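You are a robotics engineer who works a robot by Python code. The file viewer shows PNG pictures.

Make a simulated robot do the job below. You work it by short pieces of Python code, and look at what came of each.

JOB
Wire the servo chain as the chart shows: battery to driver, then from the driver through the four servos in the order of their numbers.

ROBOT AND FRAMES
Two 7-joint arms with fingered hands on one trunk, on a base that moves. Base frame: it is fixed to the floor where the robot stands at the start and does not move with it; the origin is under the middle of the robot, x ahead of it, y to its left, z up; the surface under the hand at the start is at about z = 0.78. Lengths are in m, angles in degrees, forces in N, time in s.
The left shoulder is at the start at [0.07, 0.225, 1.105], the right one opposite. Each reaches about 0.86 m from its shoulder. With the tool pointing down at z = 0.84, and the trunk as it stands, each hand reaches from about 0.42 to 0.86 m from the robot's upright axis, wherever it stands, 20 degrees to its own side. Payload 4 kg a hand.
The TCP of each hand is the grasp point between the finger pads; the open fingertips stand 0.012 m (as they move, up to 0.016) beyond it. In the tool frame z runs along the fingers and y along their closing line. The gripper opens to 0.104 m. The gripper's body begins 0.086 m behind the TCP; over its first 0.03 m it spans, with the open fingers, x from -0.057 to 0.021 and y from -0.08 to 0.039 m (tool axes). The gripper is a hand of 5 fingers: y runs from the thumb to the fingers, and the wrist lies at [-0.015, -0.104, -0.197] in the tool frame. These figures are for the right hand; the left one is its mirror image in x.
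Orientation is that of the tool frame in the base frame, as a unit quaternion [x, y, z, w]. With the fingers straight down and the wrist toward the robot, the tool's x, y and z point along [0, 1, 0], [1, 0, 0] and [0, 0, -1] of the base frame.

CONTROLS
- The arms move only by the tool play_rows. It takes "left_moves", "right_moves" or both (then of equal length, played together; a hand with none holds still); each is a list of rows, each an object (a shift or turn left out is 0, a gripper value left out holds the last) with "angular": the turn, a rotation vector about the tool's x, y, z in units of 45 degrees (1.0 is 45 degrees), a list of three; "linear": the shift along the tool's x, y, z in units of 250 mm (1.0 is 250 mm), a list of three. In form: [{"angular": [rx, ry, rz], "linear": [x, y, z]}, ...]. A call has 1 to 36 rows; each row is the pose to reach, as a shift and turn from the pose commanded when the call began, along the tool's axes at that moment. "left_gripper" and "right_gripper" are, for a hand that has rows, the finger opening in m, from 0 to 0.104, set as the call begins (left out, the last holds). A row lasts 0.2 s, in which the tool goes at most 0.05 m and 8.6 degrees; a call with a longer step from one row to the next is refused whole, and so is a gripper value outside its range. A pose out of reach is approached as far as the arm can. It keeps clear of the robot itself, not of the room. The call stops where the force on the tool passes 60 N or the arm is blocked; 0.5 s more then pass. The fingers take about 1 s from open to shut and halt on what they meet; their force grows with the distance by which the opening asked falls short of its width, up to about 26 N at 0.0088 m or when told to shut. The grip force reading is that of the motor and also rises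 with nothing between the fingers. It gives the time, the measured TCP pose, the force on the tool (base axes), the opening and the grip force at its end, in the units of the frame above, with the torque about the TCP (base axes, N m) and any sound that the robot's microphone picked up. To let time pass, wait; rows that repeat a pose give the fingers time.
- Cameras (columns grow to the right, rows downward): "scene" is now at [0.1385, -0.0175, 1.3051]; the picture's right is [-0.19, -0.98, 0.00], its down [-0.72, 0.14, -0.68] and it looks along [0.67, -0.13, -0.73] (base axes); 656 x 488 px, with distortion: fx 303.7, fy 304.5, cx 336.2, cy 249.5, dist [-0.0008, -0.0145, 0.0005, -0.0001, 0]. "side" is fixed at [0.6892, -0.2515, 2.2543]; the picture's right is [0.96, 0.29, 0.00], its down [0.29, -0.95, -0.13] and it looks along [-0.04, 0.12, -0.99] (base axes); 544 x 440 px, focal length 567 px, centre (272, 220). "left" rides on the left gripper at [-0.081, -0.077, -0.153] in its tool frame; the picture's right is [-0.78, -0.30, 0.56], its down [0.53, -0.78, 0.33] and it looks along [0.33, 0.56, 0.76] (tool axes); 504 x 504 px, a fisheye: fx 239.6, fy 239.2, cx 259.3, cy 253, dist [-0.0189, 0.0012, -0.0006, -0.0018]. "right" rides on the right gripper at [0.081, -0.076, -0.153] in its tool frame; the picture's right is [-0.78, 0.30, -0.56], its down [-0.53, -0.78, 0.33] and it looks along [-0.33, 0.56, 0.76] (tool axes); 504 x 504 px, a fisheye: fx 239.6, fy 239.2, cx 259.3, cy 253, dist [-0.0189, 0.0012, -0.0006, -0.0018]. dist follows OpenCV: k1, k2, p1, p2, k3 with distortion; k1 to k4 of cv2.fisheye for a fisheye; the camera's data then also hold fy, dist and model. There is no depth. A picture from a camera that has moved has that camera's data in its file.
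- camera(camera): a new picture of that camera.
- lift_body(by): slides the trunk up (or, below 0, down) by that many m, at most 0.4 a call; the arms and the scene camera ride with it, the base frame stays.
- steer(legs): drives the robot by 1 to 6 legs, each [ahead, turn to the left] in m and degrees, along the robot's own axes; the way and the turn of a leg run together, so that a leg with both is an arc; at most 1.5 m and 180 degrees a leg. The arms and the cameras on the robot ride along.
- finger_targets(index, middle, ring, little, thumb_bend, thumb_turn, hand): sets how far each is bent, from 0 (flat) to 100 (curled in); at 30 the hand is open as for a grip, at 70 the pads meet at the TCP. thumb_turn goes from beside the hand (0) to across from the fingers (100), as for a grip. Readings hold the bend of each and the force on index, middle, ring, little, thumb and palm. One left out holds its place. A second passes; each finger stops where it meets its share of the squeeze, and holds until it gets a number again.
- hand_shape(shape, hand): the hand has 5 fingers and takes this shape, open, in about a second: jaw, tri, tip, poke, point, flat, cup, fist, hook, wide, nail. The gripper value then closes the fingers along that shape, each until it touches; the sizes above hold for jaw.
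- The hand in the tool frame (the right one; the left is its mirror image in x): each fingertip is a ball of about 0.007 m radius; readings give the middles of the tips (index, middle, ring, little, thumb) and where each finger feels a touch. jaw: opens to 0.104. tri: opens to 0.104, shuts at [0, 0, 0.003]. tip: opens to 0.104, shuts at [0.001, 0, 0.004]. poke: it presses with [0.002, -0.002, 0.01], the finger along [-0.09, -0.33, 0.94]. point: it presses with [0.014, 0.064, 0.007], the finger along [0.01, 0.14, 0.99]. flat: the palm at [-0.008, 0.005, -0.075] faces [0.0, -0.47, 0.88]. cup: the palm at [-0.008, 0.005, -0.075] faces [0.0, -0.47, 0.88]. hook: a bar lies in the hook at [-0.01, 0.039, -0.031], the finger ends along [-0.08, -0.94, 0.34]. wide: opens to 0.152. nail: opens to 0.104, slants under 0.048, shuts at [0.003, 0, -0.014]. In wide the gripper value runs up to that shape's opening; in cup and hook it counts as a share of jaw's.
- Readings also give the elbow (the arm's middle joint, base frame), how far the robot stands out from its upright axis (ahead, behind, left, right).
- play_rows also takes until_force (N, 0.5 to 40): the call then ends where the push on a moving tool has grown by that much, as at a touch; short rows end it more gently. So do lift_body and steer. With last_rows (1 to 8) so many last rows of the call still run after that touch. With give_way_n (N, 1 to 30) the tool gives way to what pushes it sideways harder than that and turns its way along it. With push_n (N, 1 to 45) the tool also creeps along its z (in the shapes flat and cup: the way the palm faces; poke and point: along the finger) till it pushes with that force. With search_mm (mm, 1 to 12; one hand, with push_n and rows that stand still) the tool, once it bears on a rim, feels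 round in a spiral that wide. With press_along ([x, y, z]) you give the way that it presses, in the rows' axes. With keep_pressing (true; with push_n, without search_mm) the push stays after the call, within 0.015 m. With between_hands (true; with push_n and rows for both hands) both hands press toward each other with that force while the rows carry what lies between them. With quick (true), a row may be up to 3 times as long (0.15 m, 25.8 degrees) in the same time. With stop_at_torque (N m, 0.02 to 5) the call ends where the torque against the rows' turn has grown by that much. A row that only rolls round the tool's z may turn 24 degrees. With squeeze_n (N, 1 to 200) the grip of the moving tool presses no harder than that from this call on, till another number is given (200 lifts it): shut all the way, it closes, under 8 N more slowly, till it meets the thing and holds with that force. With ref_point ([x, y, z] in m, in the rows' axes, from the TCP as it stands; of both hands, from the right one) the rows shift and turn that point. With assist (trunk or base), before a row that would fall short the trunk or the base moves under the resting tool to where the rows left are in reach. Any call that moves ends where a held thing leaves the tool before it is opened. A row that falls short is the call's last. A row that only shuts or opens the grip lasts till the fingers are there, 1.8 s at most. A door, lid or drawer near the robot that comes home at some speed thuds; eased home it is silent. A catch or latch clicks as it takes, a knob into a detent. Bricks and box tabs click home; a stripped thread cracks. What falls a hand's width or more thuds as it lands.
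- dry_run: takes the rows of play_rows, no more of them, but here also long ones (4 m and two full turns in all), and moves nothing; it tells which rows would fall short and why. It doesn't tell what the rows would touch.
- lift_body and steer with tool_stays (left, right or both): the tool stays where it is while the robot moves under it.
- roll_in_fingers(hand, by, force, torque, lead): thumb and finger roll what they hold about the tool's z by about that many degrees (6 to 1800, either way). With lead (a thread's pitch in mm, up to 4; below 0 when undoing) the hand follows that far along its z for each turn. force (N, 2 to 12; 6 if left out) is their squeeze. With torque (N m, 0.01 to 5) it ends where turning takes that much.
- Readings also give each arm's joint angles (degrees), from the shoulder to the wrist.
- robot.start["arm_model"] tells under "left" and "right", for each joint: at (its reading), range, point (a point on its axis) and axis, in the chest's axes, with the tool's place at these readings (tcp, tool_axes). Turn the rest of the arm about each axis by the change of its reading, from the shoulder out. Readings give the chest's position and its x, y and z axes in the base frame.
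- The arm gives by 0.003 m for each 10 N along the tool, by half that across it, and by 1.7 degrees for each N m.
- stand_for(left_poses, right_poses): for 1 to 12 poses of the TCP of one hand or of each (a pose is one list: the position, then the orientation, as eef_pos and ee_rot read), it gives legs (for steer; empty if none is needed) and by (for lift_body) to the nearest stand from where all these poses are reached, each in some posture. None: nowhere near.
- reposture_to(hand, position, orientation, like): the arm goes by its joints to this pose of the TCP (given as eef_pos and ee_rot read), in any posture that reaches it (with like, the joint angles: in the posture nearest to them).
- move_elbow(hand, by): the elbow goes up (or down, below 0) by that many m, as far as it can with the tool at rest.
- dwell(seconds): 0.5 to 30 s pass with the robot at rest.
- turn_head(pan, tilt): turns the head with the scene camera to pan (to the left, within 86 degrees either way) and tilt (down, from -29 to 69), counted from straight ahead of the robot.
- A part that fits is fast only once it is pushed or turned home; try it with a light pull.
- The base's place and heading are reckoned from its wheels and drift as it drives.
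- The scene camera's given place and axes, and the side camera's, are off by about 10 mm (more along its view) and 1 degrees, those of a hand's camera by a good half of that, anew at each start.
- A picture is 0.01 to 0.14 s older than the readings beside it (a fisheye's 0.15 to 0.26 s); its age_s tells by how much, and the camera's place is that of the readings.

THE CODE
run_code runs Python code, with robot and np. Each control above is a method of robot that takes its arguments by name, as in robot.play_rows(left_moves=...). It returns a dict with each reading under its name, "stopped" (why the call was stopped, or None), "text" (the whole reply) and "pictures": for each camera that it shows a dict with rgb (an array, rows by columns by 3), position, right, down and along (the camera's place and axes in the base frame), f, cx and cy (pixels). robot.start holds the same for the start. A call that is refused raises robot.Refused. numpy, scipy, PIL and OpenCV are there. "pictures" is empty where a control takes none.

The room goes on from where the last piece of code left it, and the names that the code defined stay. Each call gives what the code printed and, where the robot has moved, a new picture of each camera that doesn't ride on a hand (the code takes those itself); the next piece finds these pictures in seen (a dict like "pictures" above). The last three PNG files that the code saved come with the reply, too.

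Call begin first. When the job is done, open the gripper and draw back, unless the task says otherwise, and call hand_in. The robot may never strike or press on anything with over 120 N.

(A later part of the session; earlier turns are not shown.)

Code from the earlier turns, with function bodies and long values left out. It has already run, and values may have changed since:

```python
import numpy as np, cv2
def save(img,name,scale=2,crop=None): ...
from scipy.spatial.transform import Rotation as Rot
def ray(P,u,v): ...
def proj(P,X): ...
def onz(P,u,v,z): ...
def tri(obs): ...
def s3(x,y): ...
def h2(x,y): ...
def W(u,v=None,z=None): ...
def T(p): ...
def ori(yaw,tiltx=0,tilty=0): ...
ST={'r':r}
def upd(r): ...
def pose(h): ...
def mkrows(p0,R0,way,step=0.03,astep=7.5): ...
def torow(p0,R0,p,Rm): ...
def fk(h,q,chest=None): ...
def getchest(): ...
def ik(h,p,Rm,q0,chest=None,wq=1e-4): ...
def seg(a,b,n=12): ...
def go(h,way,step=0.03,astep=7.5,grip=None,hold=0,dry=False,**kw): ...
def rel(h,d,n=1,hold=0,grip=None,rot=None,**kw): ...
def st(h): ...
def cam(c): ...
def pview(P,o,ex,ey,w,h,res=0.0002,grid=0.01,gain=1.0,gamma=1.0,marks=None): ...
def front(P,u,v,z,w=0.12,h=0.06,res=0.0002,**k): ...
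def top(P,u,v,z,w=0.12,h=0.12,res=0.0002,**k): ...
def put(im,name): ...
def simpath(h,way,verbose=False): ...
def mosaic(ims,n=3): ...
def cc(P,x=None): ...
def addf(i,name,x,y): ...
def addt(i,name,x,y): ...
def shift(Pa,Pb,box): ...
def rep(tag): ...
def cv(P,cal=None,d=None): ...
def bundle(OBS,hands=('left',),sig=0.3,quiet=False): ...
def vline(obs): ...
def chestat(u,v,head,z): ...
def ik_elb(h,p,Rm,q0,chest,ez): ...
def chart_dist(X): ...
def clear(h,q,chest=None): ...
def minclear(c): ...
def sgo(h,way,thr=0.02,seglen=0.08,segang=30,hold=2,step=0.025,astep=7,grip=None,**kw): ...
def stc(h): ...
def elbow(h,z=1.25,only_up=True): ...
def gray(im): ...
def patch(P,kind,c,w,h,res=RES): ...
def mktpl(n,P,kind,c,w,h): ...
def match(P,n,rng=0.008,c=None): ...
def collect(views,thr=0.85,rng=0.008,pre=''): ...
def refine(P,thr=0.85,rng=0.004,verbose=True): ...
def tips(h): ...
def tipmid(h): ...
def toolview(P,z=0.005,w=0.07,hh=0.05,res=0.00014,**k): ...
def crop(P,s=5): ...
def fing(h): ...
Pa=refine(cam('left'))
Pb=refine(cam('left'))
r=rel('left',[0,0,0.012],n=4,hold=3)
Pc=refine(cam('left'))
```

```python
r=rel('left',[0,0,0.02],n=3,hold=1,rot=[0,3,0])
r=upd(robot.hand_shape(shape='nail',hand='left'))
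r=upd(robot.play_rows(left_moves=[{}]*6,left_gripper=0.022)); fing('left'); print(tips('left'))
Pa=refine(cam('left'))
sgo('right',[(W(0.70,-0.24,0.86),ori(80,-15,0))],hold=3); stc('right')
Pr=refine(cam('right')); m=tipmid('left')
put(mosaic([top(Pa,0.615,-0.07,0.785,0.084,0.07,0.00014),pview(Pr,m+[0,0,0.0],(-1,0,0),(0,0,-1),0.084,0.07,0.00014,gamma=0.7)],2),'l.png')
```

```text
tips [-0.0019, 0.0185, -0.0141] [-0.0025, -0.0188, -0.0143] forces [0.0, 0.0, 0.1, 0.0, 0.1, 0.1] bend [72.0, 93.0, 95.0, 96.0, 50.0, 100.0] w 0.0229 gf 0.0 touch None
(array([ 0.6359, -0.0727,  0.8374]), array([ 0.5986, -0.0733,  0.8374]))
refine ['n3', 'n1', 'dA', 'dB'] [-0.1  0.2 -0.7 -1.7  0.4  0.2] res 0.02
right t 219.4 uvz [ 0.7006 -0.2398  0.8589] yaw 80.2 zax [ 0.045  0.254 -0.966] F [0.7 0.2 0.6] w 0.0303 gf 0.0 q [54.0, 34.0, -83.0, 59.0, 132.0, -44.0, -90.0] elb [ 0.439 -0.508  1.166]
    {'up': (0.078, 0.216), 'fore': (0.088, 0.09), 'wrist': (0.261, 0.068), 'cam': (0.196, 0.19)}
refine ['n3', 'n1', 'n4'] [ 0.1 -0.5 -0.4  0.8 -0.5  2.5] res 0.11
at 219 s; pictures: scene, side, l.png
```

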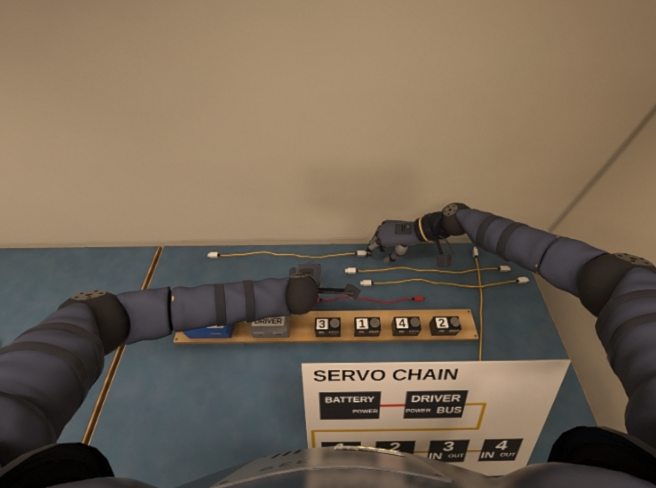

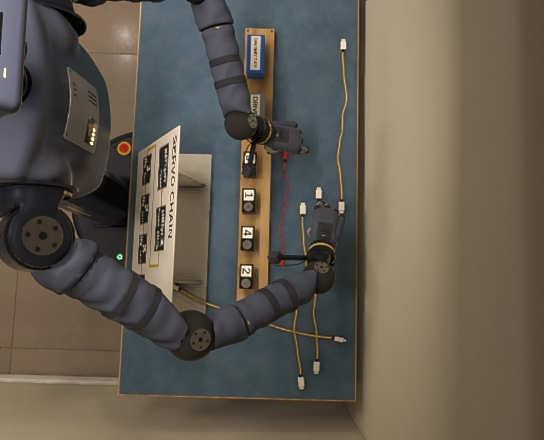

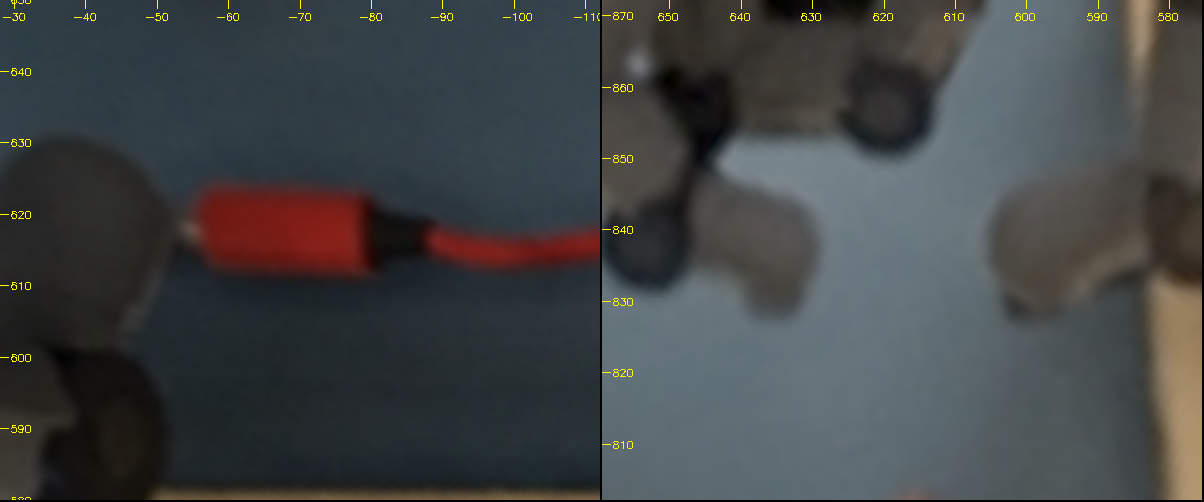

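```python
r=upd(robot.hand_shape(shape='tip',hand='left'))
r=upd(robot.play_rows(left_moves=[{}]*6,left_gripper=0.022))
p,Rm=pose('left'); go('left',(W(0.6185,-0.070,0.80),ori(0,1.5,0)),step=0.01,hold=3); st('left'); print(tips('left'))
r=rel('left',[0,0,-0.014],n=10,until_force=2.0); st('left'); fing('left')
r=upd(robot.play_rows(left_moves=[{}]*4,push_n=3)); st('left'); fing('left')
r=upd(robot.play_rows(left_moves=[{}]*8,left_gripper=0.0,squeeze_n=10,push_n=3)); st('left'); fing('left')
r=rel('left',[0,0,0.012],n=4,hold=3); st('left'); fing('left')
Pc=refine(cam('left')); Pr=refine(cam('right')); m=tipmid('left')
put(mosaic([crop(Pc,5),pview(Pr,m+[0,0,0.0],(-1,0,0),(0,0,-1),0.06,0.055,0.0001,gamma=0.7)],2),'l.png'); print(m)
```

```text
left t 224.5 uvz [ 0.6175 -0.0693  0.7999] yaw 0.2 zax [-0.028  0.001 -1.   ] F [0.  0.9 0.2] w 0.0215 gf 0.0 q [45.0, 23.0, -92.0, 88.0, 10.0, -65.0, 87.0] elb [0.416 0.214 1.112]
(array([ 0.6355, -0.069 ,  0.7948]), array([ 0.5984, -0.0694,  0.7972]))
STOPPED: stopped in row 8 (left hand): the force on the tool changed by as much as was asked; the commanded pose now lies on the row's line, as far along as the tool got
left t 226.6 uvz [ 0.6193 -0.0687  0.7941] yaw 0.2 zax [-0.028  0.001 -1.   ] F [-0.4 -0.4  0.1] w 0.0221 gf 0.1 q [46.0, 22.0, -93.0, 87.0, 10.0, -64.0, 88.0] elb [0.418 0.218 1.112]
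  tips [0.0003, 0.0181, 0.0046] [0.0, -0.019, 0.0032] forces [0.3, 0.0, 0.0, 0.1, 0.1, 0.0] bend [61.0, 93.0, 95.0, 96.0, 61.0, 100.0] w 0.0221 gf 0.1 touch [[-0.0029, 0.021, 0.0137], None, None, None, None]
left t 227.6 uvz [ 0.6191 -0.0685  0.7937] yaw 0.0 zax [-0.027  0.002 -1.   ] F [1.  0.1 2.7] w 0.0238 gf 0.2 q [45.0, 22.0, -93.0, 87.0, 10.0, -64.0, 88.0] elb [0.418 0.212 1.112]
  tips [0.0003, 0.0181, 0.0046] [0.0, -0.019, 0.0032] forces [3.0, 0.1, 0.0, 0.1, 0.0, 0.0] bend [61.0, 93.0, 95.0, 96.0, 61.0, 100.0] w 0.0238 gf 0.2 touch [[-0.0031, 0.0195, 0.0125], None, None, None, None]
left t 230.3 uvz [ 0.6196 -0.0697  0.7921] yaw 0.2 zax [-0.028  0.001 -1.   ] F [-0.1  1.   2.5] w 0.0073 gf 4.9 q [45.0, 22.0, -93.0, 86.0, 10.0, -64.0, 88.0] elb [0.42  0.217 1.111]
  tips [-0.0008, 0.0078, 0.0044] [0.0002, -0.0115, 0.0027] forces [5.2, 0.0, 0.1, 0.1, 5.1, 0.0] bend [69.0, 97.0, 99.0, 100.0, 66.0, 100.0] w 0.0073 gf 4.9 touch [[-0.0009, 0.0029, 0.0063], None, None, None, [0.0007, -0.0068, 0.0054]]
left t 231.8 uvz [ 0.6185 -0.07    0.8037] yaw 0.2 zax [-0.028  0.001 -1.   ] F [-0.3  0.3  0.7] w 0.0079 gf 5.0 q [46.0, 23.0, -92.0, 89.0, 11.0, -66.0, 87.0] elb [0.419 0.217 1.114]
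  tips [-0.0008, 0.0078, 0.0044] [0.0002, -0.0115, 0.0027] forces [3.3, 0.1, 0.1, 0.0, 3.4, 0.0] bend [69.0, 97.0, 99.0, 99.0, 66.0, 100.0] w 0.0079 gf 5.0 touch [[-0.001, 0.0039, 0.0059], None, None, None, [0.0003, -0.0057, 0.0051]]
refine ['n3', 'dA', 'dB'] [-0.8  0.3 -0.1  0.5  0.5  2. ] res 0.06
refine ['n3', 'n1', 'n4'] [ 0.  -0.7 -0.2 -0.5 -0.5  2.4] res 0.1
[ 0.6165 -0.0703  0.8002]
at 232 s; pictures: scene, side, l.png
```

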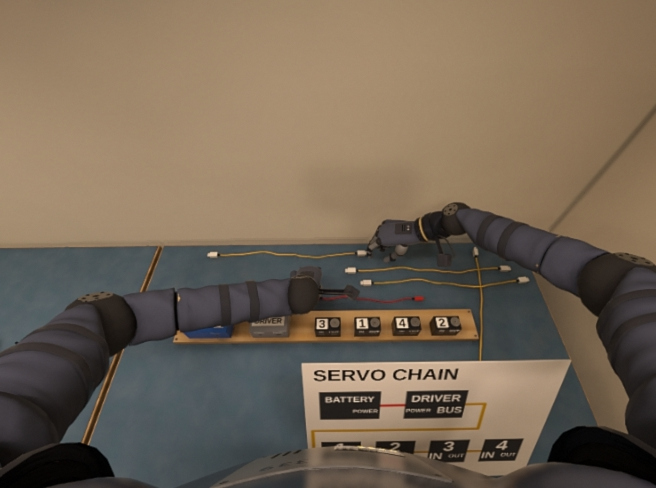

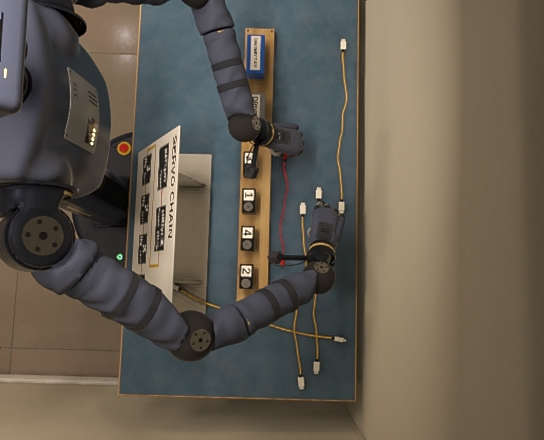

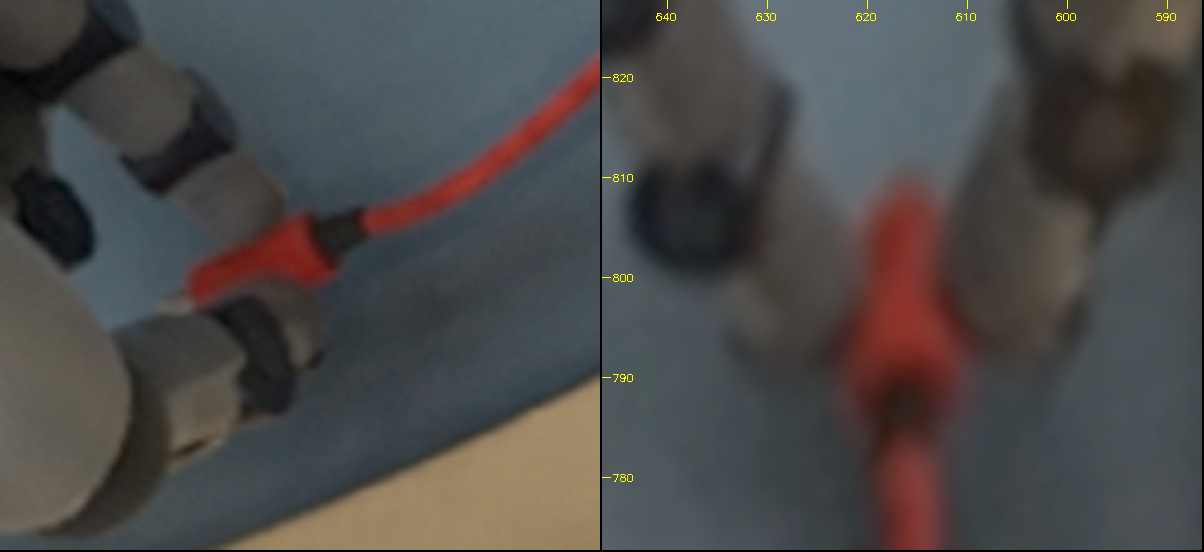

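```python
sgo('right',(W(0.66,-0.27,0.92),ori(30)))
sgo('left',[(W(0.635,-0.03,0.83),None),(W(0.64,0.20,0.83),None)],step=0.012); stc('left'); fing('left')
elbow('right',1.27)
sgo('right',(W(0.645,-0.10,0.85),ori(0)),grip=0.022,hold=3); stc('right')
Pr=refine(cam('right')); save(Pr['rgb'],'r.png',2)
put(top(Pr,0.63,-0.06,0.785,0.12,0.08,0.00014),'t.png')
```

```text
left t 242.9 uvz [0.6412 0.2012 0.8298] yaw 0.2 zax [-0.028  0.001 -1.   ] F [-0.3 -0.3  0.3] w 0.0079 gf 4.8 q [50.0, 57.0, -91.0, 92.0, 23.0, -37.0, 71.0] elb [0.342 0.373 1.209]
    {'up': (0.319, 0.427), 'fore': (0.281, 0.236), 'wrist': (0.278, 0.151), 'cam': (0.241, 0.22)}
  tips [-0.0008, 0.0078, 0.0044] [0.0002, -0.0115, 0.0027] forces [3.3, 0.0, 0.0, 0.0, 3.3, 0.1] bend [69.0, 97.0, 99.0, 99.0, 66.0, 100.0] w 0.0079 gf 4.8 touch [[-0.001, 0.0042, 0.0055], None, None, None, [-0.0001, -0.0052, 0.0052]]
right t 247.8 uvz [ 0.6446 -0.0991  0.8512] yaw -0.1 zax [-0.002  0.006 -1.   ] F [-0.2 -0.   1.2] w 0.0206 gf 0.0 q [58.0, 14.0, -100.0, 86.0, 20.0, -70.0, 95.0] elb [ 0.479 -0.4    1.157]
    {'up': (0.087, 0.29), 'fore': (0.092, 0.24), 'wrist': (0.11, 0.153), 'cam': (0.164, 0.224)}
refine ['n3', 'n1', 'n4', 'dB'] [-0.3 -0.9 -0.4  0.6 -0.1 -0.3] res 0.05
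at 248 s; pictures: scene, side, r.png, t.png
```

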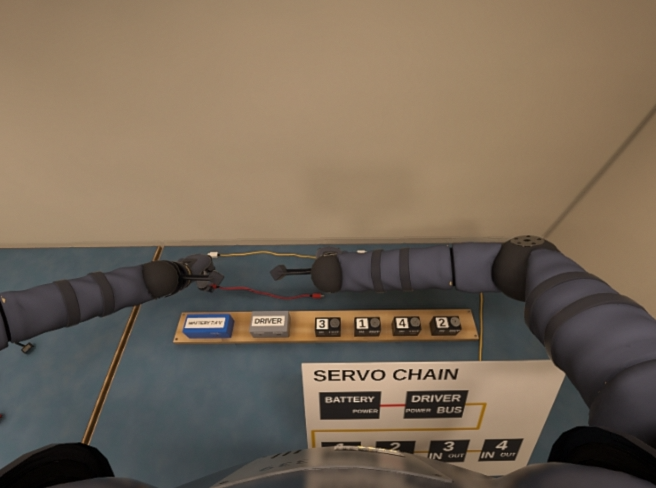

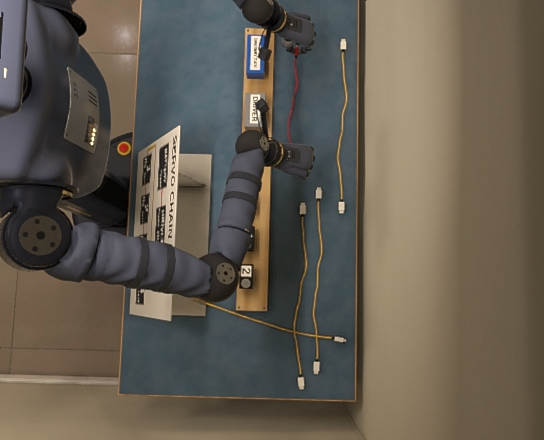

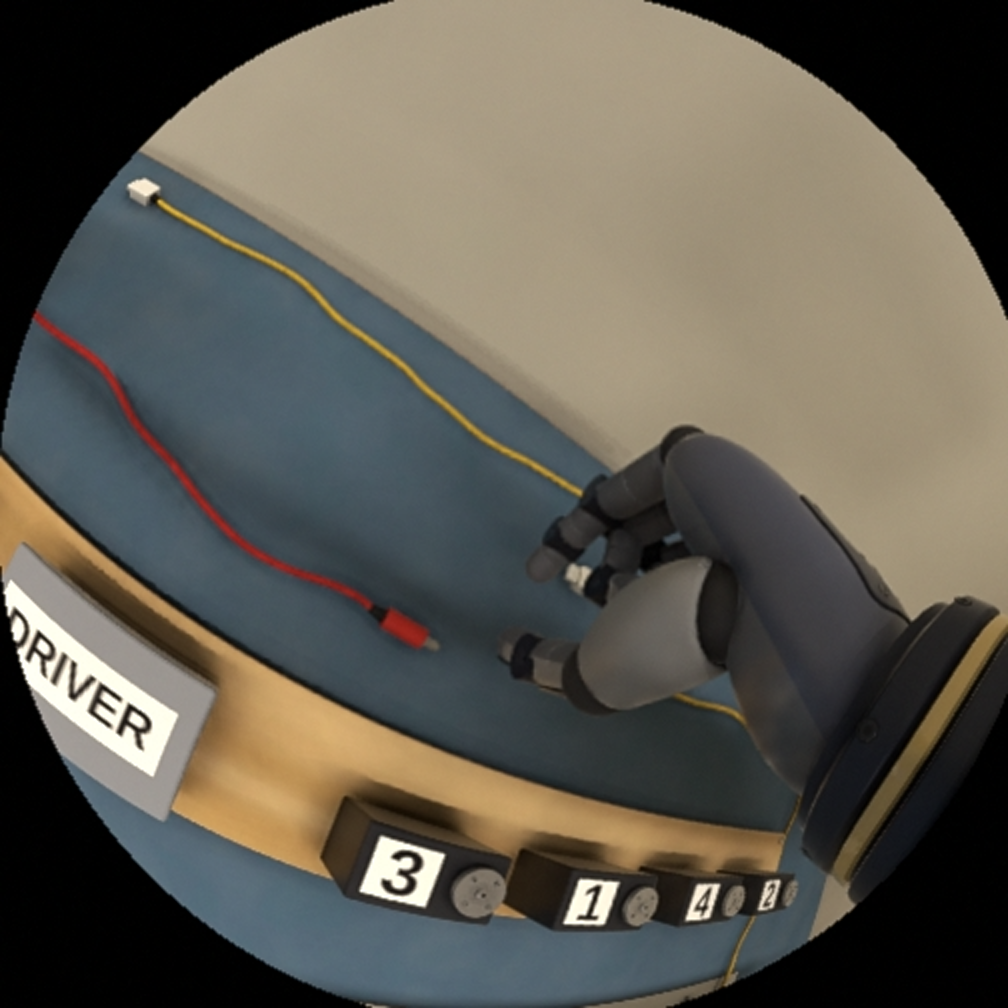

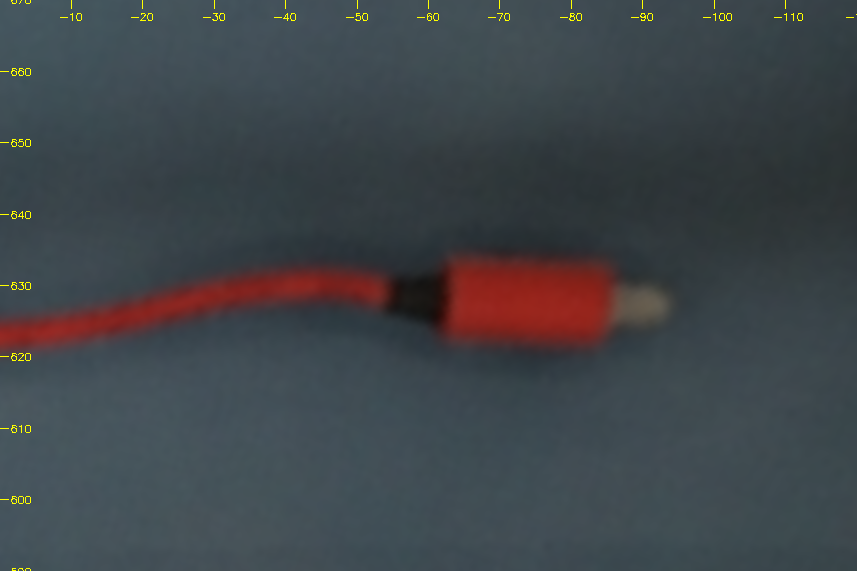

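```python
def nose_yaw(h,psi): return psi+90 if h=='right' else psi-90
def place_tips(h,c,Rm,z=0.798,step=0.012):
    "bring the middle of the two tips over c"
    t=np.array(ST['r'][h+'_fingertips']); m=(t[0]+t[4])/2; m[1]=-0.0005
    go(h,(W(c[0],c[1],z)-Rm@m,Rm),step=step,hold=3)
    p,Rn=pose(h); e=np.array([c[0],c[1],z])-T(p+Rn@m)
    if np.linalg.norm(e[:2])>0.0012: rel(h,e*[1,1,0],n=1,hold=2)
def pick(h,c,psi,opening=0.022,squeeze=10,lift=0.012,tx=0.7,ty=0):
    Rm=ori(nose_yaw(h,psi),tx,ty)
    upd(robot.play_rows(**{h+'_moves':[{}]*2,h+'_gripper':opening}))
    place_tips(h,c,Rm,0.803); P0=refine(cam(h),verbose=False)
    rel(h,[0,0,-0.02],n=12,until_force=2.0); st(h); fing(h)
    if T(pose(h)[0])[2]>0.7965: print('touched too high'); return [P0]
    upd(robot.play_rows(**{h+'_moves':[{}]*3},push_n=3)); P1=refine(cam(h),verbose=False)
    upd(robot.play_rows(**{h+'_moves':[{}]*8,h+'_gripper':0.0},squeeze_n=squeeze,push_n=3)); st(h); fing(h)
    rel(h,[0,0,lift],n=4,hold=3); st(h); fing(h)
    P2=refine(cam(h),verbose=False)
    put(mosaic([crop(P,4) for P in (P0,P1,P2)],3),'pick.png'); return [P0,P1,P2]
PP=pick('right',(0.6277,-0.072),-91.5)
```

```text
STOPPED: stopped in row 10 (right hand): the force on the tool changed by as much as was asked; the commanded pose now lies on the row's line, as far along as the tool got
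right t 252.9 uvz [ 0.6272 -0.073   0.7931] yaw -1.0 zax [-0.006 -0.005 -1.   ] F [-0.6  0.6  0.5] w 0.0225 gf 0.0 q [52.0, 6.0, -103.0, 74.0, 15.0, -67.0, 98.0] elb [ 0.461 -0.356  1.122]
  tips [-0.0001, 0.0187, 0.004] [0.0003, -0.0186, 0.0032] forces [0.7, 0.0, 0.0, 0.1, 0.0, 0.0] bend [61.0, 93.0, 95.0, 96.0, 62.0, 100.0] w 0.0225 gf 0.0 touch [[0.0029, 0.0193, 0.0125], None, None, None, None]
right t 256.6 uvz [ 0.6277 -0.0735  0.7932] yaw -1.2 zax [-0.011 -0.006 -1.   ] F [ 0.8 -0.5  3.1] w 0.0032 gf 4.7 q [52.0, 6.0, -102.0, 74.0, 15.0, -67.0, 98.0] elb [ 0.462 -0.361  1.123]
  tips [0.001, 0.009, 0.005] [0.0002, -0.0111, 0.0034] forces [7.2, 0.0, 0.0, 0.1, 5.6, 0.1] bend [67.0, 98.0, 99.0, 100.0, 68.0, 100.0] w 0.0032 gf 4.7 touch [[0.0009, 0.0057, 0.0066], None, None, None, [0.0004, -0.0048, 0.006]]
right t 258.1 uvz [ 0.6288 -0.0734  0.8043] yaw -1.2 zax [-0.012 -0.007 -1.   ] F [-0.2  0.9  0.4] w 0.0032 gf 4.9 q [53.0, 7.0, -102.0, 77.0, 16.0, -68.0, 97.0] elb [ 0.466 -0.362  1.128]
  tips [0.001, 0.009, 0.005] [0.0002, -0.0111, 0.0034] forces [4.5, 0.1, 0.0, 0.1, 4.6, 0.1] bend [67.0, 98.0, 99.0, 100.0, 68.0, 100.0] w 0.0032 gf 4.9 touch [[0.0015, 0.0054, 0.006], None, None, None, [0.0002, -0.0047, 0.0064]]
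at 258 s; pictures: scene, side, pick.png
```

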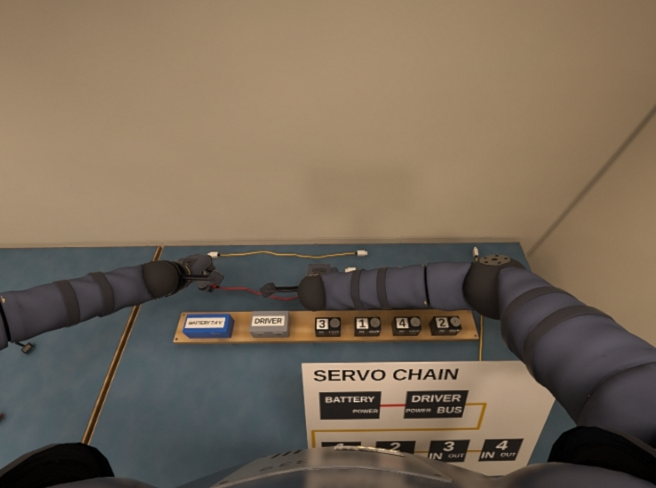

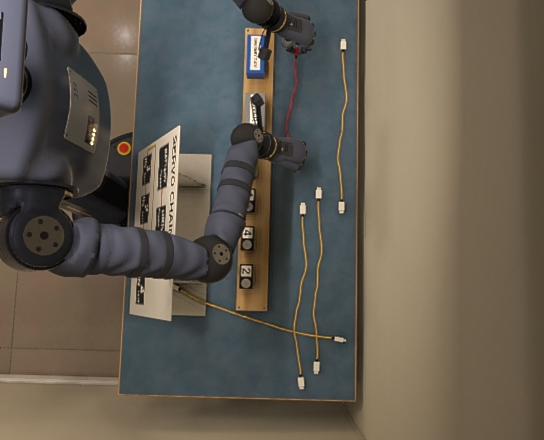

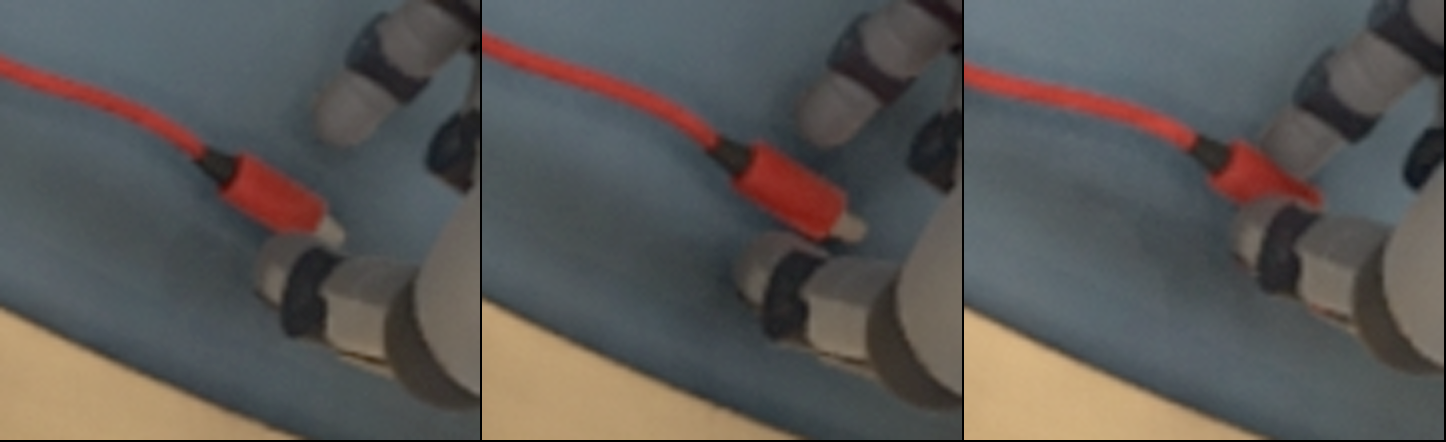

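```python
def go2(wl,wr,thr=0.02,seglen=0.05,segang=20,hold=2,step=0.012,astep=5):
    A={'left':pose('left'),'right':pose('right')}; B={'left':wl,'right':wr}
    B={h:(np.array(B[h][0],float),A[h][1] if B[h][1] is None else B[h][1]) for h in B}
    rv={h:Rot.from_matrix(A[h][1].T@B[h][1]).as_rotvec() for h in A}
    dist=max(np.linalg.norm(B[h][0]-A[h][0]) for h in A); ang=max(np.degrees(np.linalg.norm(rv[h])) for h in A)
    ns=max(1,int(np.ceil(max(dist/seglen,ang/segang)))); nr=max(1,int(np.ceil(max(dist/ns/step,ang/ns/astep))))
    at=lambda h,s:(A[h][0]+(B[h][0]-A[h][0])*s,A[h][1]@Rot.from_rotvec(rv[h]*s).as_matrix())
    for k in range(ns):
        for h in A:
            for att in range(2):
                q,ep,ea=ik(h,*at(h,(k+1)/ns),ST['r'][h+'_joint angles']); c=clear(h,q)
                if att==0 and min(c['fore'][0],c['up'][0])<thr+0.02: elbow(h,1.28)
                else: break
            if minclear(c)<thr or ep>0.003: print('ABORT',h,c,ep); return False
        a={}
        for h in A:
            rows=[torow(*at(h,k/ns),*at(h,(k+(i+1)/nr)/ns)) for i in range(nr)]
            a[h+'_moves']=rows+[rows[-1]]*(hold if k==ns-1 else 0)
        r=upd(robot.play_rows(**a))
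        if r.get('stopped'): return False
        for h in A:
            e=pose(h)[0]-at(h,(k+1)/ns)[0]
            if np.linalg.norm(e)>0.007: print('off',h,T(e)); return False
    return True
ok=go2((W(0.635,0.19,0.92),ori(0)),(W(0.63,-0.07,0.92),ori(0)))
elbow('right',1.25)
ok=ok and go2((W(0.60,0.19,0.93),ori(-45)),(W(0.60,-0.03,0.93),ori(45)))
ok=ok and go2((W(0.54,0.18,0.93),ori(-90)),(W(0.54,0.015,0.93),ori(90)))
for h in ('left','right'): stc(h); fing(h)
Pl=refine(cam('left')); Pr=refine(cam('right')); save(Pl['rgb'],'l.png',2); save(Pr['rgb'],'r.png',2)
```

```text
STOPPED: stopped in row 1 (right hand): the held thing left the tool; the commanded pose is now the measured one
left t 264.4 uvz [0.6351 0.1901 0.919 ] yaw -0.1 zax [ 0.  0. -1.] F [-0.4  1.2  0.2] w 0.0079 gf 5.0 q [57.0, 65.0, -90.0, 108.0, 29.0, -46.0, 68.0] elb [0.324 0.398 1.245]
    {'up': (0.323, 0.446), 'fore': (0.271, 0.25), 'wrist': (0.268, 0.162), 'cam': (0.217, 0.233)}
  tips [-0.0008, 0.0078, 0.0044] [0.0003, -0.012, 0.0023] forces [3.2, 0.0, 0.0, 0.1, 3.3, 0.1] bend [69.0, 97.0, 99.0, 99.0, 67.0, 100.0] w 0.0079 gf 5.0 touch [[-0.0014, 0.0032, 0.0064], None, None, None, [-0.0002, -0.006, 0.0049]]
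right t 264.4 uvz [ 0.6291 -0.0724  0.9186] yaw -0.4 zax [ 0.002  0.004 -1.   ] F [-0.3 -0.  -0.9] w 0.0 gf 10.4 q [76.0, 8.0, -114.0, 95.0, 34.0, -74.0, 108.0] elb [ 0.523 -0.37   1.249]
    {'up': (0.172, 0.247), 'fore': (0.111, 0.257), 'wrist': (0.108, 0.169), 'cam': (0.154, 0.24)}
  tips [0.0014, 0.0033, 0.0044] [0.0005, -0.0063, 0.0031] forces [0.0, 0.1, 0.0, 0.1, 0.1, 0.1] bend [69.0, 99.0, 100.0, 100.0, 70.0, 100.0] w 0.0 gf 10.4 touch None
refine ['bA', 'bB'] [-0.4  0.7 -0.  -0.8 -0.1 16.5] res 0.28
refine ['n3', 'n1', 'dA', 'dB'] [ -0.3   0.    0.    8.9 -12.6 -23.6] res 0.19
at 264 s; pictures: scene, side, l.png, r.png
```

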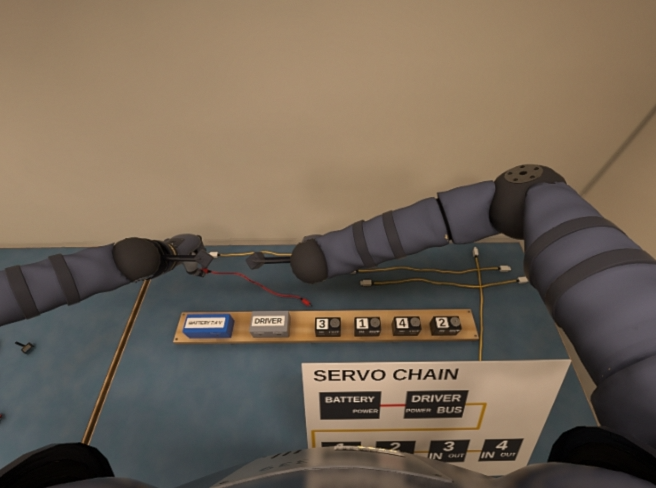

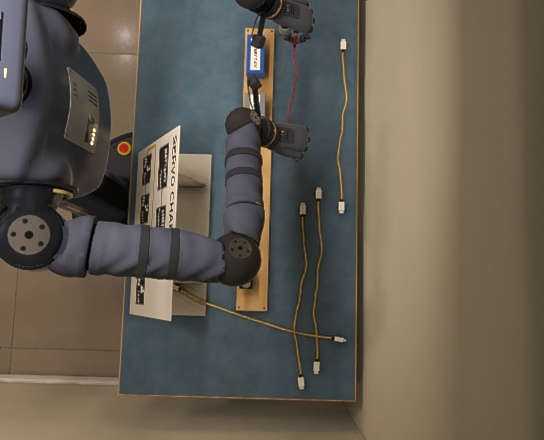

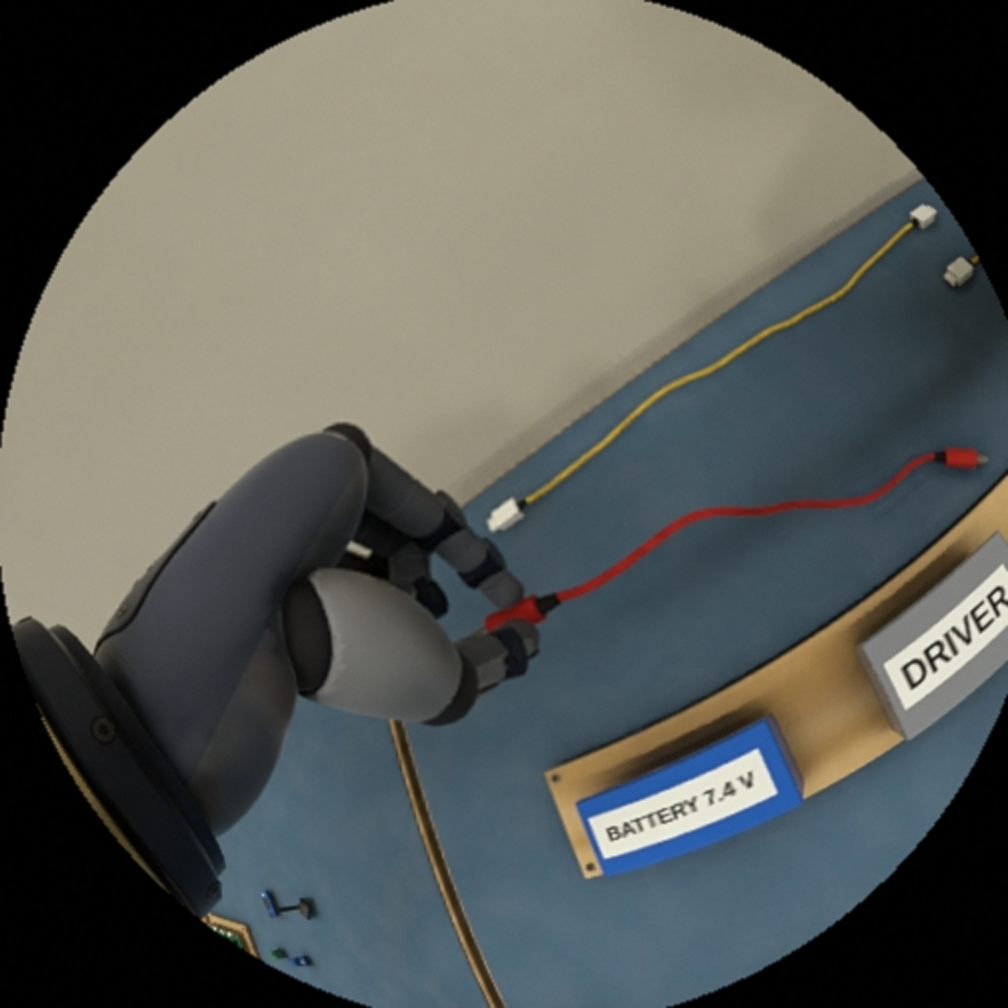

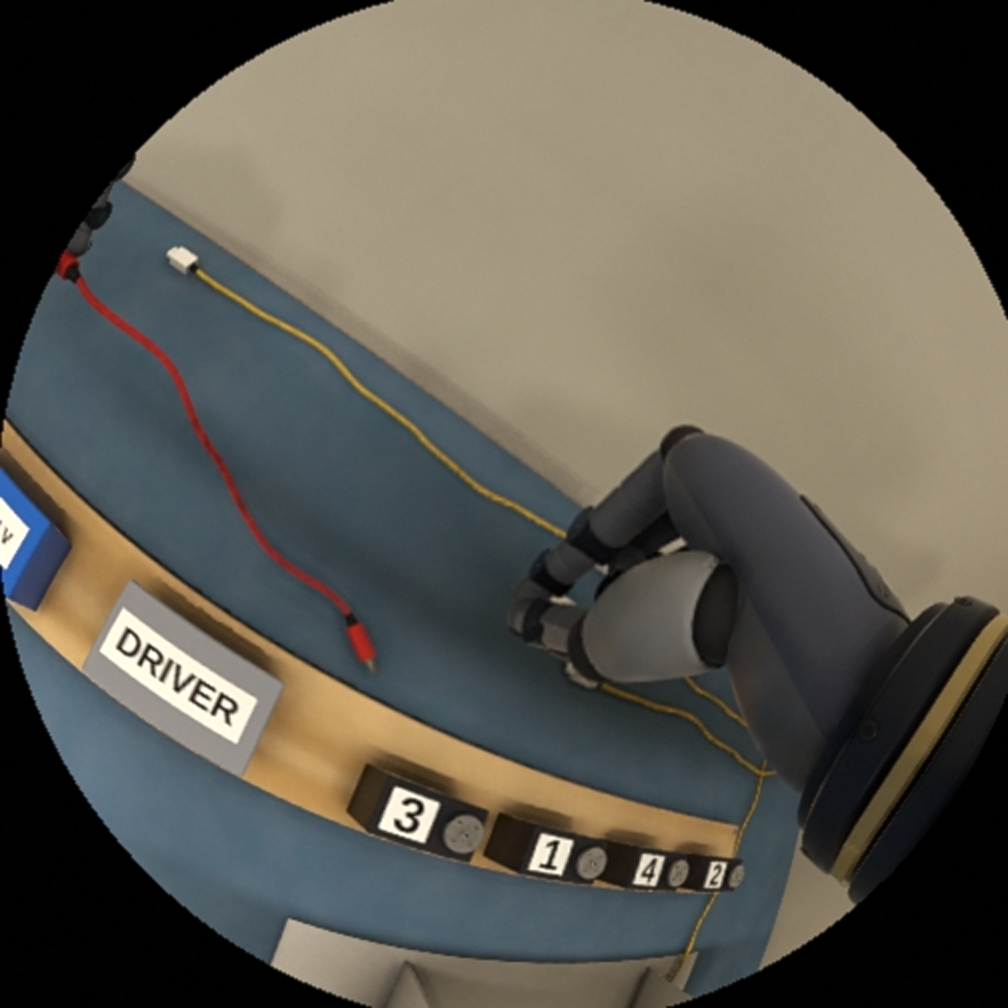

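```python
upd(robot.play_rows(right_moves=[{}]*3,right_gripper=0.022))
sgo('right',(W(0.64,-0.10,0.95),ori(70)))
ok=sgo('left',(W(0.60,0.17,0.91),ori(-45)),step=0.008,astep=4); fing('left')
ok=ok and sgo('left',(W(0.53,0.16,0.90),ori(-90)),step=0.008,astep=4); fing('left')
stc('left')
sgo('right',(W(0.615,0.02,0.885),ori(90,-10,0)),hold=3); stc('right')
Pl=refine(cam('left')); Pr=refine(cam('right')); save(Pl['rgb'],'l.png',2); save(Pr['rgb'],'r.png',2)
```

```text
tips [-0.0008, 0.0078, 0.0044] [0.0003, -0.012, 0.0023] forces [3.2, 0.0, 0.0, 0.0, 3.0, 0.0] bend [69.0, 97.0, 99.0, 99.0, 67.0, 100.0] w 0.0079 gf 5.1 touch [[-0.0002, 0.0033, 0.0062], None, None, None, [-0.0002, -0.0071, 0.005]]
  tips [-0.0008, 0.0078, 0.0044] [0.0003, -0.012, 0.0023] forces [3.1, 0.0, 0.1, 0.0, 3.2, 0.0] bend [69.0, 97.0, 99.0, 99.0, 67.0, 100.0] w 0.0079 gf 5.1 touch [[-0.0014, 0.0041, 0.006], None, None, None, [0.0005, -0.0061, 0.0056]]
left t 277.8 uvz [0.5317 0.1605 0.9001] yaw -90.2 zax [ 0.008 -0.003 -1.   ] F [-0.   0.9  1.2] w 0.0079 gf 5.1 q [66.0, 68.0, -102.0, 99.0, 118.0, -44.0, -83.0] elb [0.319 0.404 1.265]
    {'up': (0.317, 0.447), 'fore': (0.327, 0.234), 'wrist': (0.252, 0.231), 'cam': (0.277, 0.342)}
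right t 280.2 uvz [0.614  0.0242 0.8852] yaw 89.8 zax [-0.     0.175 -0.985] F [ 0.6 -0.4  0.6] w 0.0241 gf 0.0 q [86.0, -6.0, -143.0, 68.0, 35.0, 18.0, 59.0] elb [ 0.527 -0.297  1.292]
    {'up': (0.204, 0.242), 'fore': (0.185, 0.152), 'wrist': (0.198, 0.149), 'cam': (0.12, 0.26)}
refine ['n3', 'dA', 'dB', 'bA', 'bB'] [ 0.4  0.2 -0.5 -0.6  2.2 -0.8] res 0.42
refine ['n3', 'dA', 'dB', 'bA', 'bB'] [-1.   0.1  0.3 -3.  -1.6  1.4] res 0.08
at 280 s; pictures: scene, side, l.png, r.png
```

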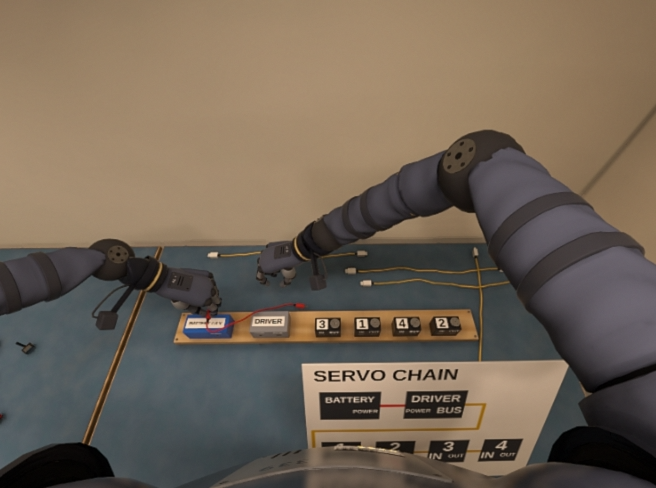

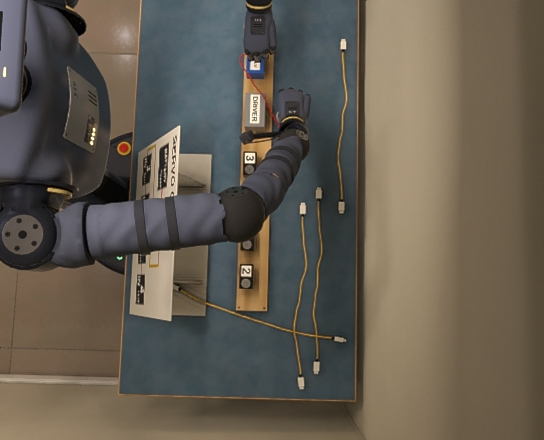

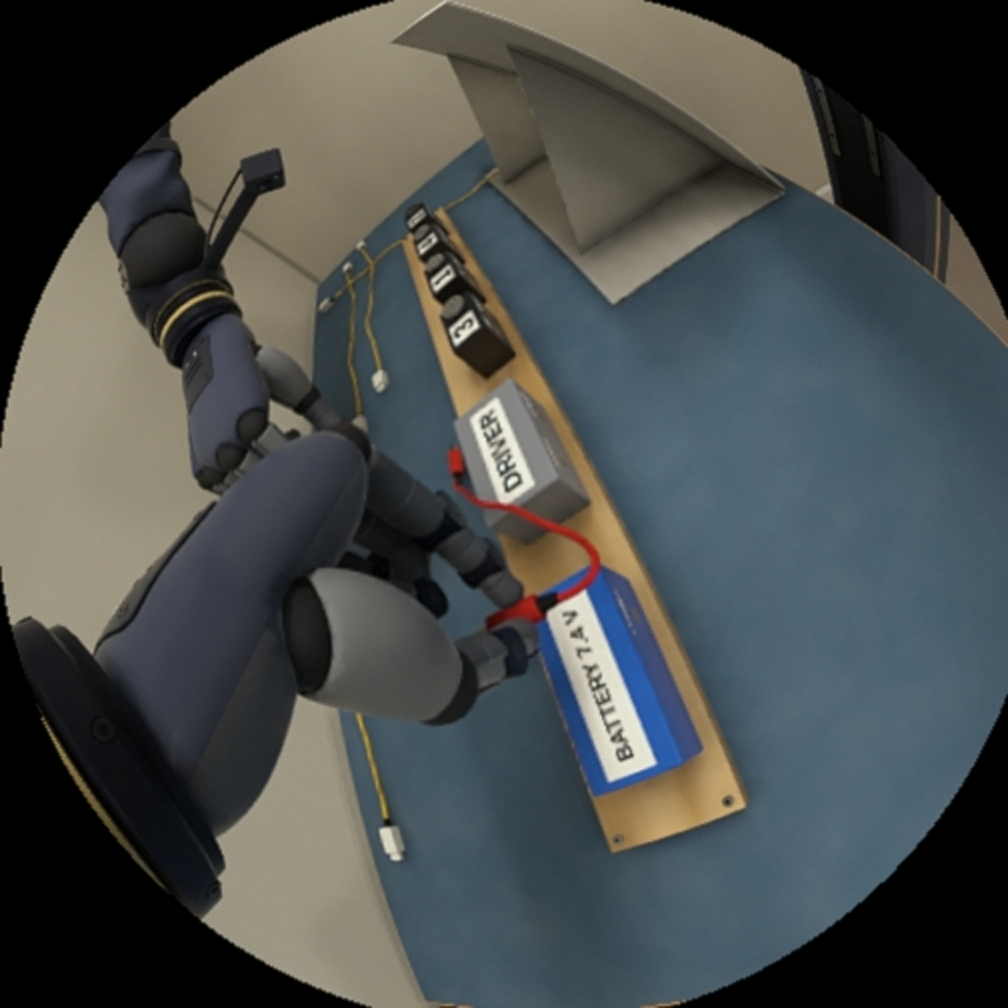

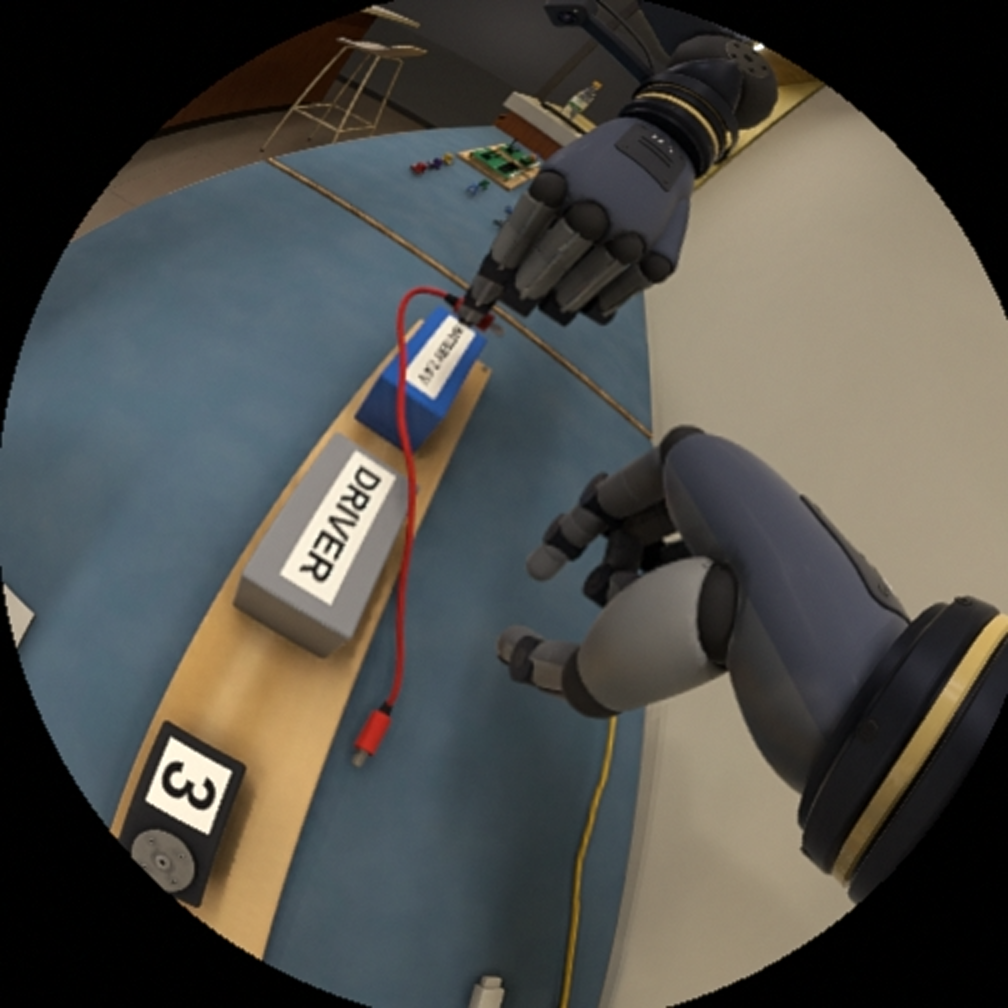

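```python
sgo('right',(W(0.62,-0.06,0.92),ori(80)))
ok=sgo('left',[(W(0.62,0.18,0.89),ori(-50)),(W(0.68,0.22,0.85),ori(-25)),(W(0.69,0.31,0.84),ori(-20))],step=0.008,astep=4); fing('left'); stc('left')
S=cam('side'); save(S['rgb'],'s.png',4,(220,0,380,180))
```

```text
tips [-0.0015, 0.0087, 0.0033] [0.0003, -0.012, 0.0023] forces [3.0, 0.0, 0.0, 0.1, 3.0, 0.0] bend [69.0, 97.0, 99.0, 99.0, 67.0, 100.0] w 0.0078 gf 5.0 touch [[-0.0009, 0.003, 0.0054], None, None, None, [0.0004, -0.006, 0.0053]]
left t 293.3 uvz [0.6883 0.3091 0.8381] yaw -19.8 zax [-0.005 -0.003 -1.   ] F [ 0.1  0.1 -0.2] w 0.0078 gf 5.0 q [57.0, 58.0, -96.0, 65.0, 113.0, -17.0, -33.0] elb [0.353 0.376 1.229]
    {'up': (0.325, 0.416), 'fore': (0.407, 0.184), 'wrist': (0.43, 0.102), 'cam': (0.359, 0.202)}
at 293 s; pictures: scene, side, s.png
```

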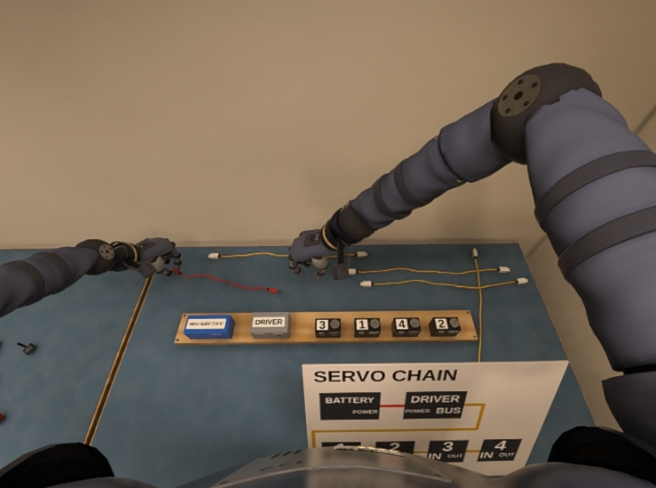

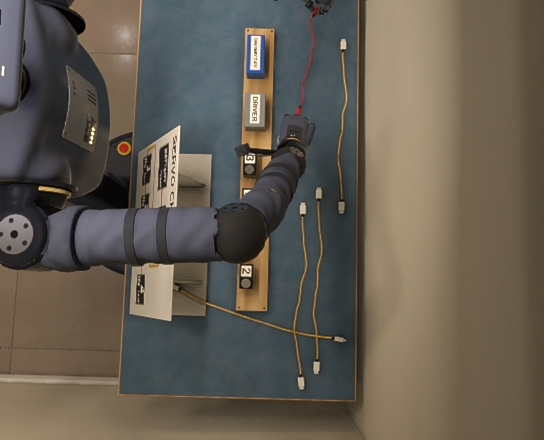

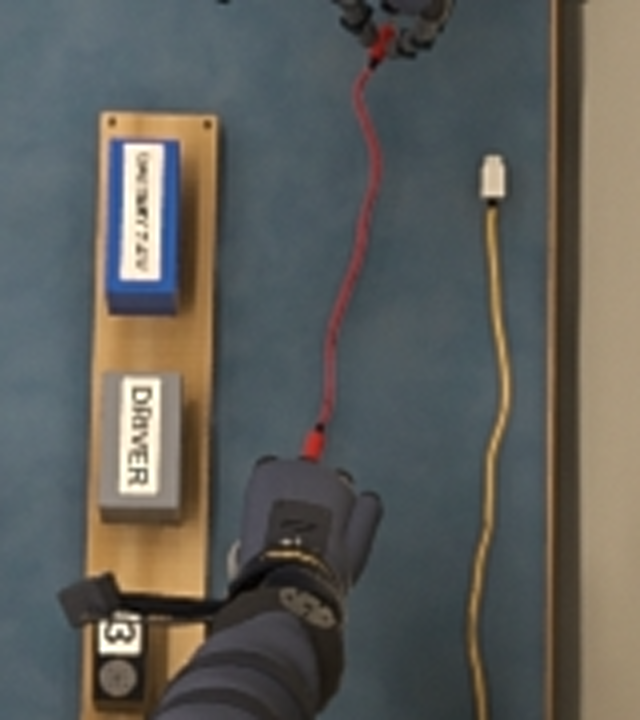

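```python
ok=sgo('left',[(W(0.63,0.24,0.885),ori(-45)),(W(0.55,0.165,0.885),ori(-75)),(W(0.485,0.15,0.87),ori(-90)),(W(0.478,0.161,0.845),ori(-90))],step=0.008,astep=4,hold=3); fing('left'); stc('left')
elbow('right',1.27)
sgo('right',(W(0.56,0.04,0.875),ori(90,-10,0)),hold=3); stc('right')
Pl=refine(cam('left')); Pr=refine(cam('right')); save(Pl['rgb'],'l.png',2); save(Pr['rgb'],'r.png',2)
m=tipmid('left'); print(m,T(Pr['position']))
put(mosaic([pview(Pr,m+[0.005,0,-0.005],(-1,0,0),(0,0,-1),0.07,0.06,0.00012,gamma=0.7),top(Pl,m[0]+0.005,m[1],m[2]-0.004,0.07,0.06,0.00012,gamma=0.7)],2),'f.png')
```

```text
tips [-0.0015, 0.0087, 0.0033] [0.0003, -0.012, 0.0023] forces [2.9, 0.1, 0.1, 0.0, 2.9, 0.1] bend [70.0, 97.0, 99.0, 99.0, 67.0, 100.0] w 0.0078 gf 5.3 touch [[-0.0004, 0.0027, 0.0067], None, None, None, [0.0002, -0.0057, 0.0046]]
left t 305.4 uvz [0.4772 0.1622 0.8447] yaw -90.1 zax [ 0.  0. -1.] F [0.  0.4 0.4] w 0.0078 gf 5.3 q [48.0, 68.0, -93.0, 98.0, 113.0, -37.0, -87.0] elb [0.299 0.403 1.242]
    {'up': (0.327, 0.471), 'fore': (0.305, 0.286), 'wrist': (0.241, 0.283), 'cam': (0.273, 0.394)}
right t 307.7 uvz [0.5594 0.039  0.8746] yaw 89.8 zax [-0.001  0.169 -0.986] F [ 1.  -0.5  0.7] w 0.0241 gf 0.0 q [80.0, -2.0, -135.0, 76.0, 18.0, 6.0, 68.0] elb [ 0.524 -0.314  1.273]
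    {'up': (0.192, 0.244), 'fore': (0.143, 0.206), 'wrist': (0.144, 0.203), 'cam': (0.07, 0.314)}
refine ['bA'] [ 0.   0.2 -0.1 -1.2 -0.1 -0.1] res 0.02
refine ['n3', 'dA', 'dB', 'bB'] [-0.3  0.4 -0.4 -0.4 -1.8 -0.7] res 0.13
[0.4766 0.1639 0.8419] [ 0.4707 -0.062   1.0106]
at 308 s; pictures: scene, side, l.png, r.png, f.png
```

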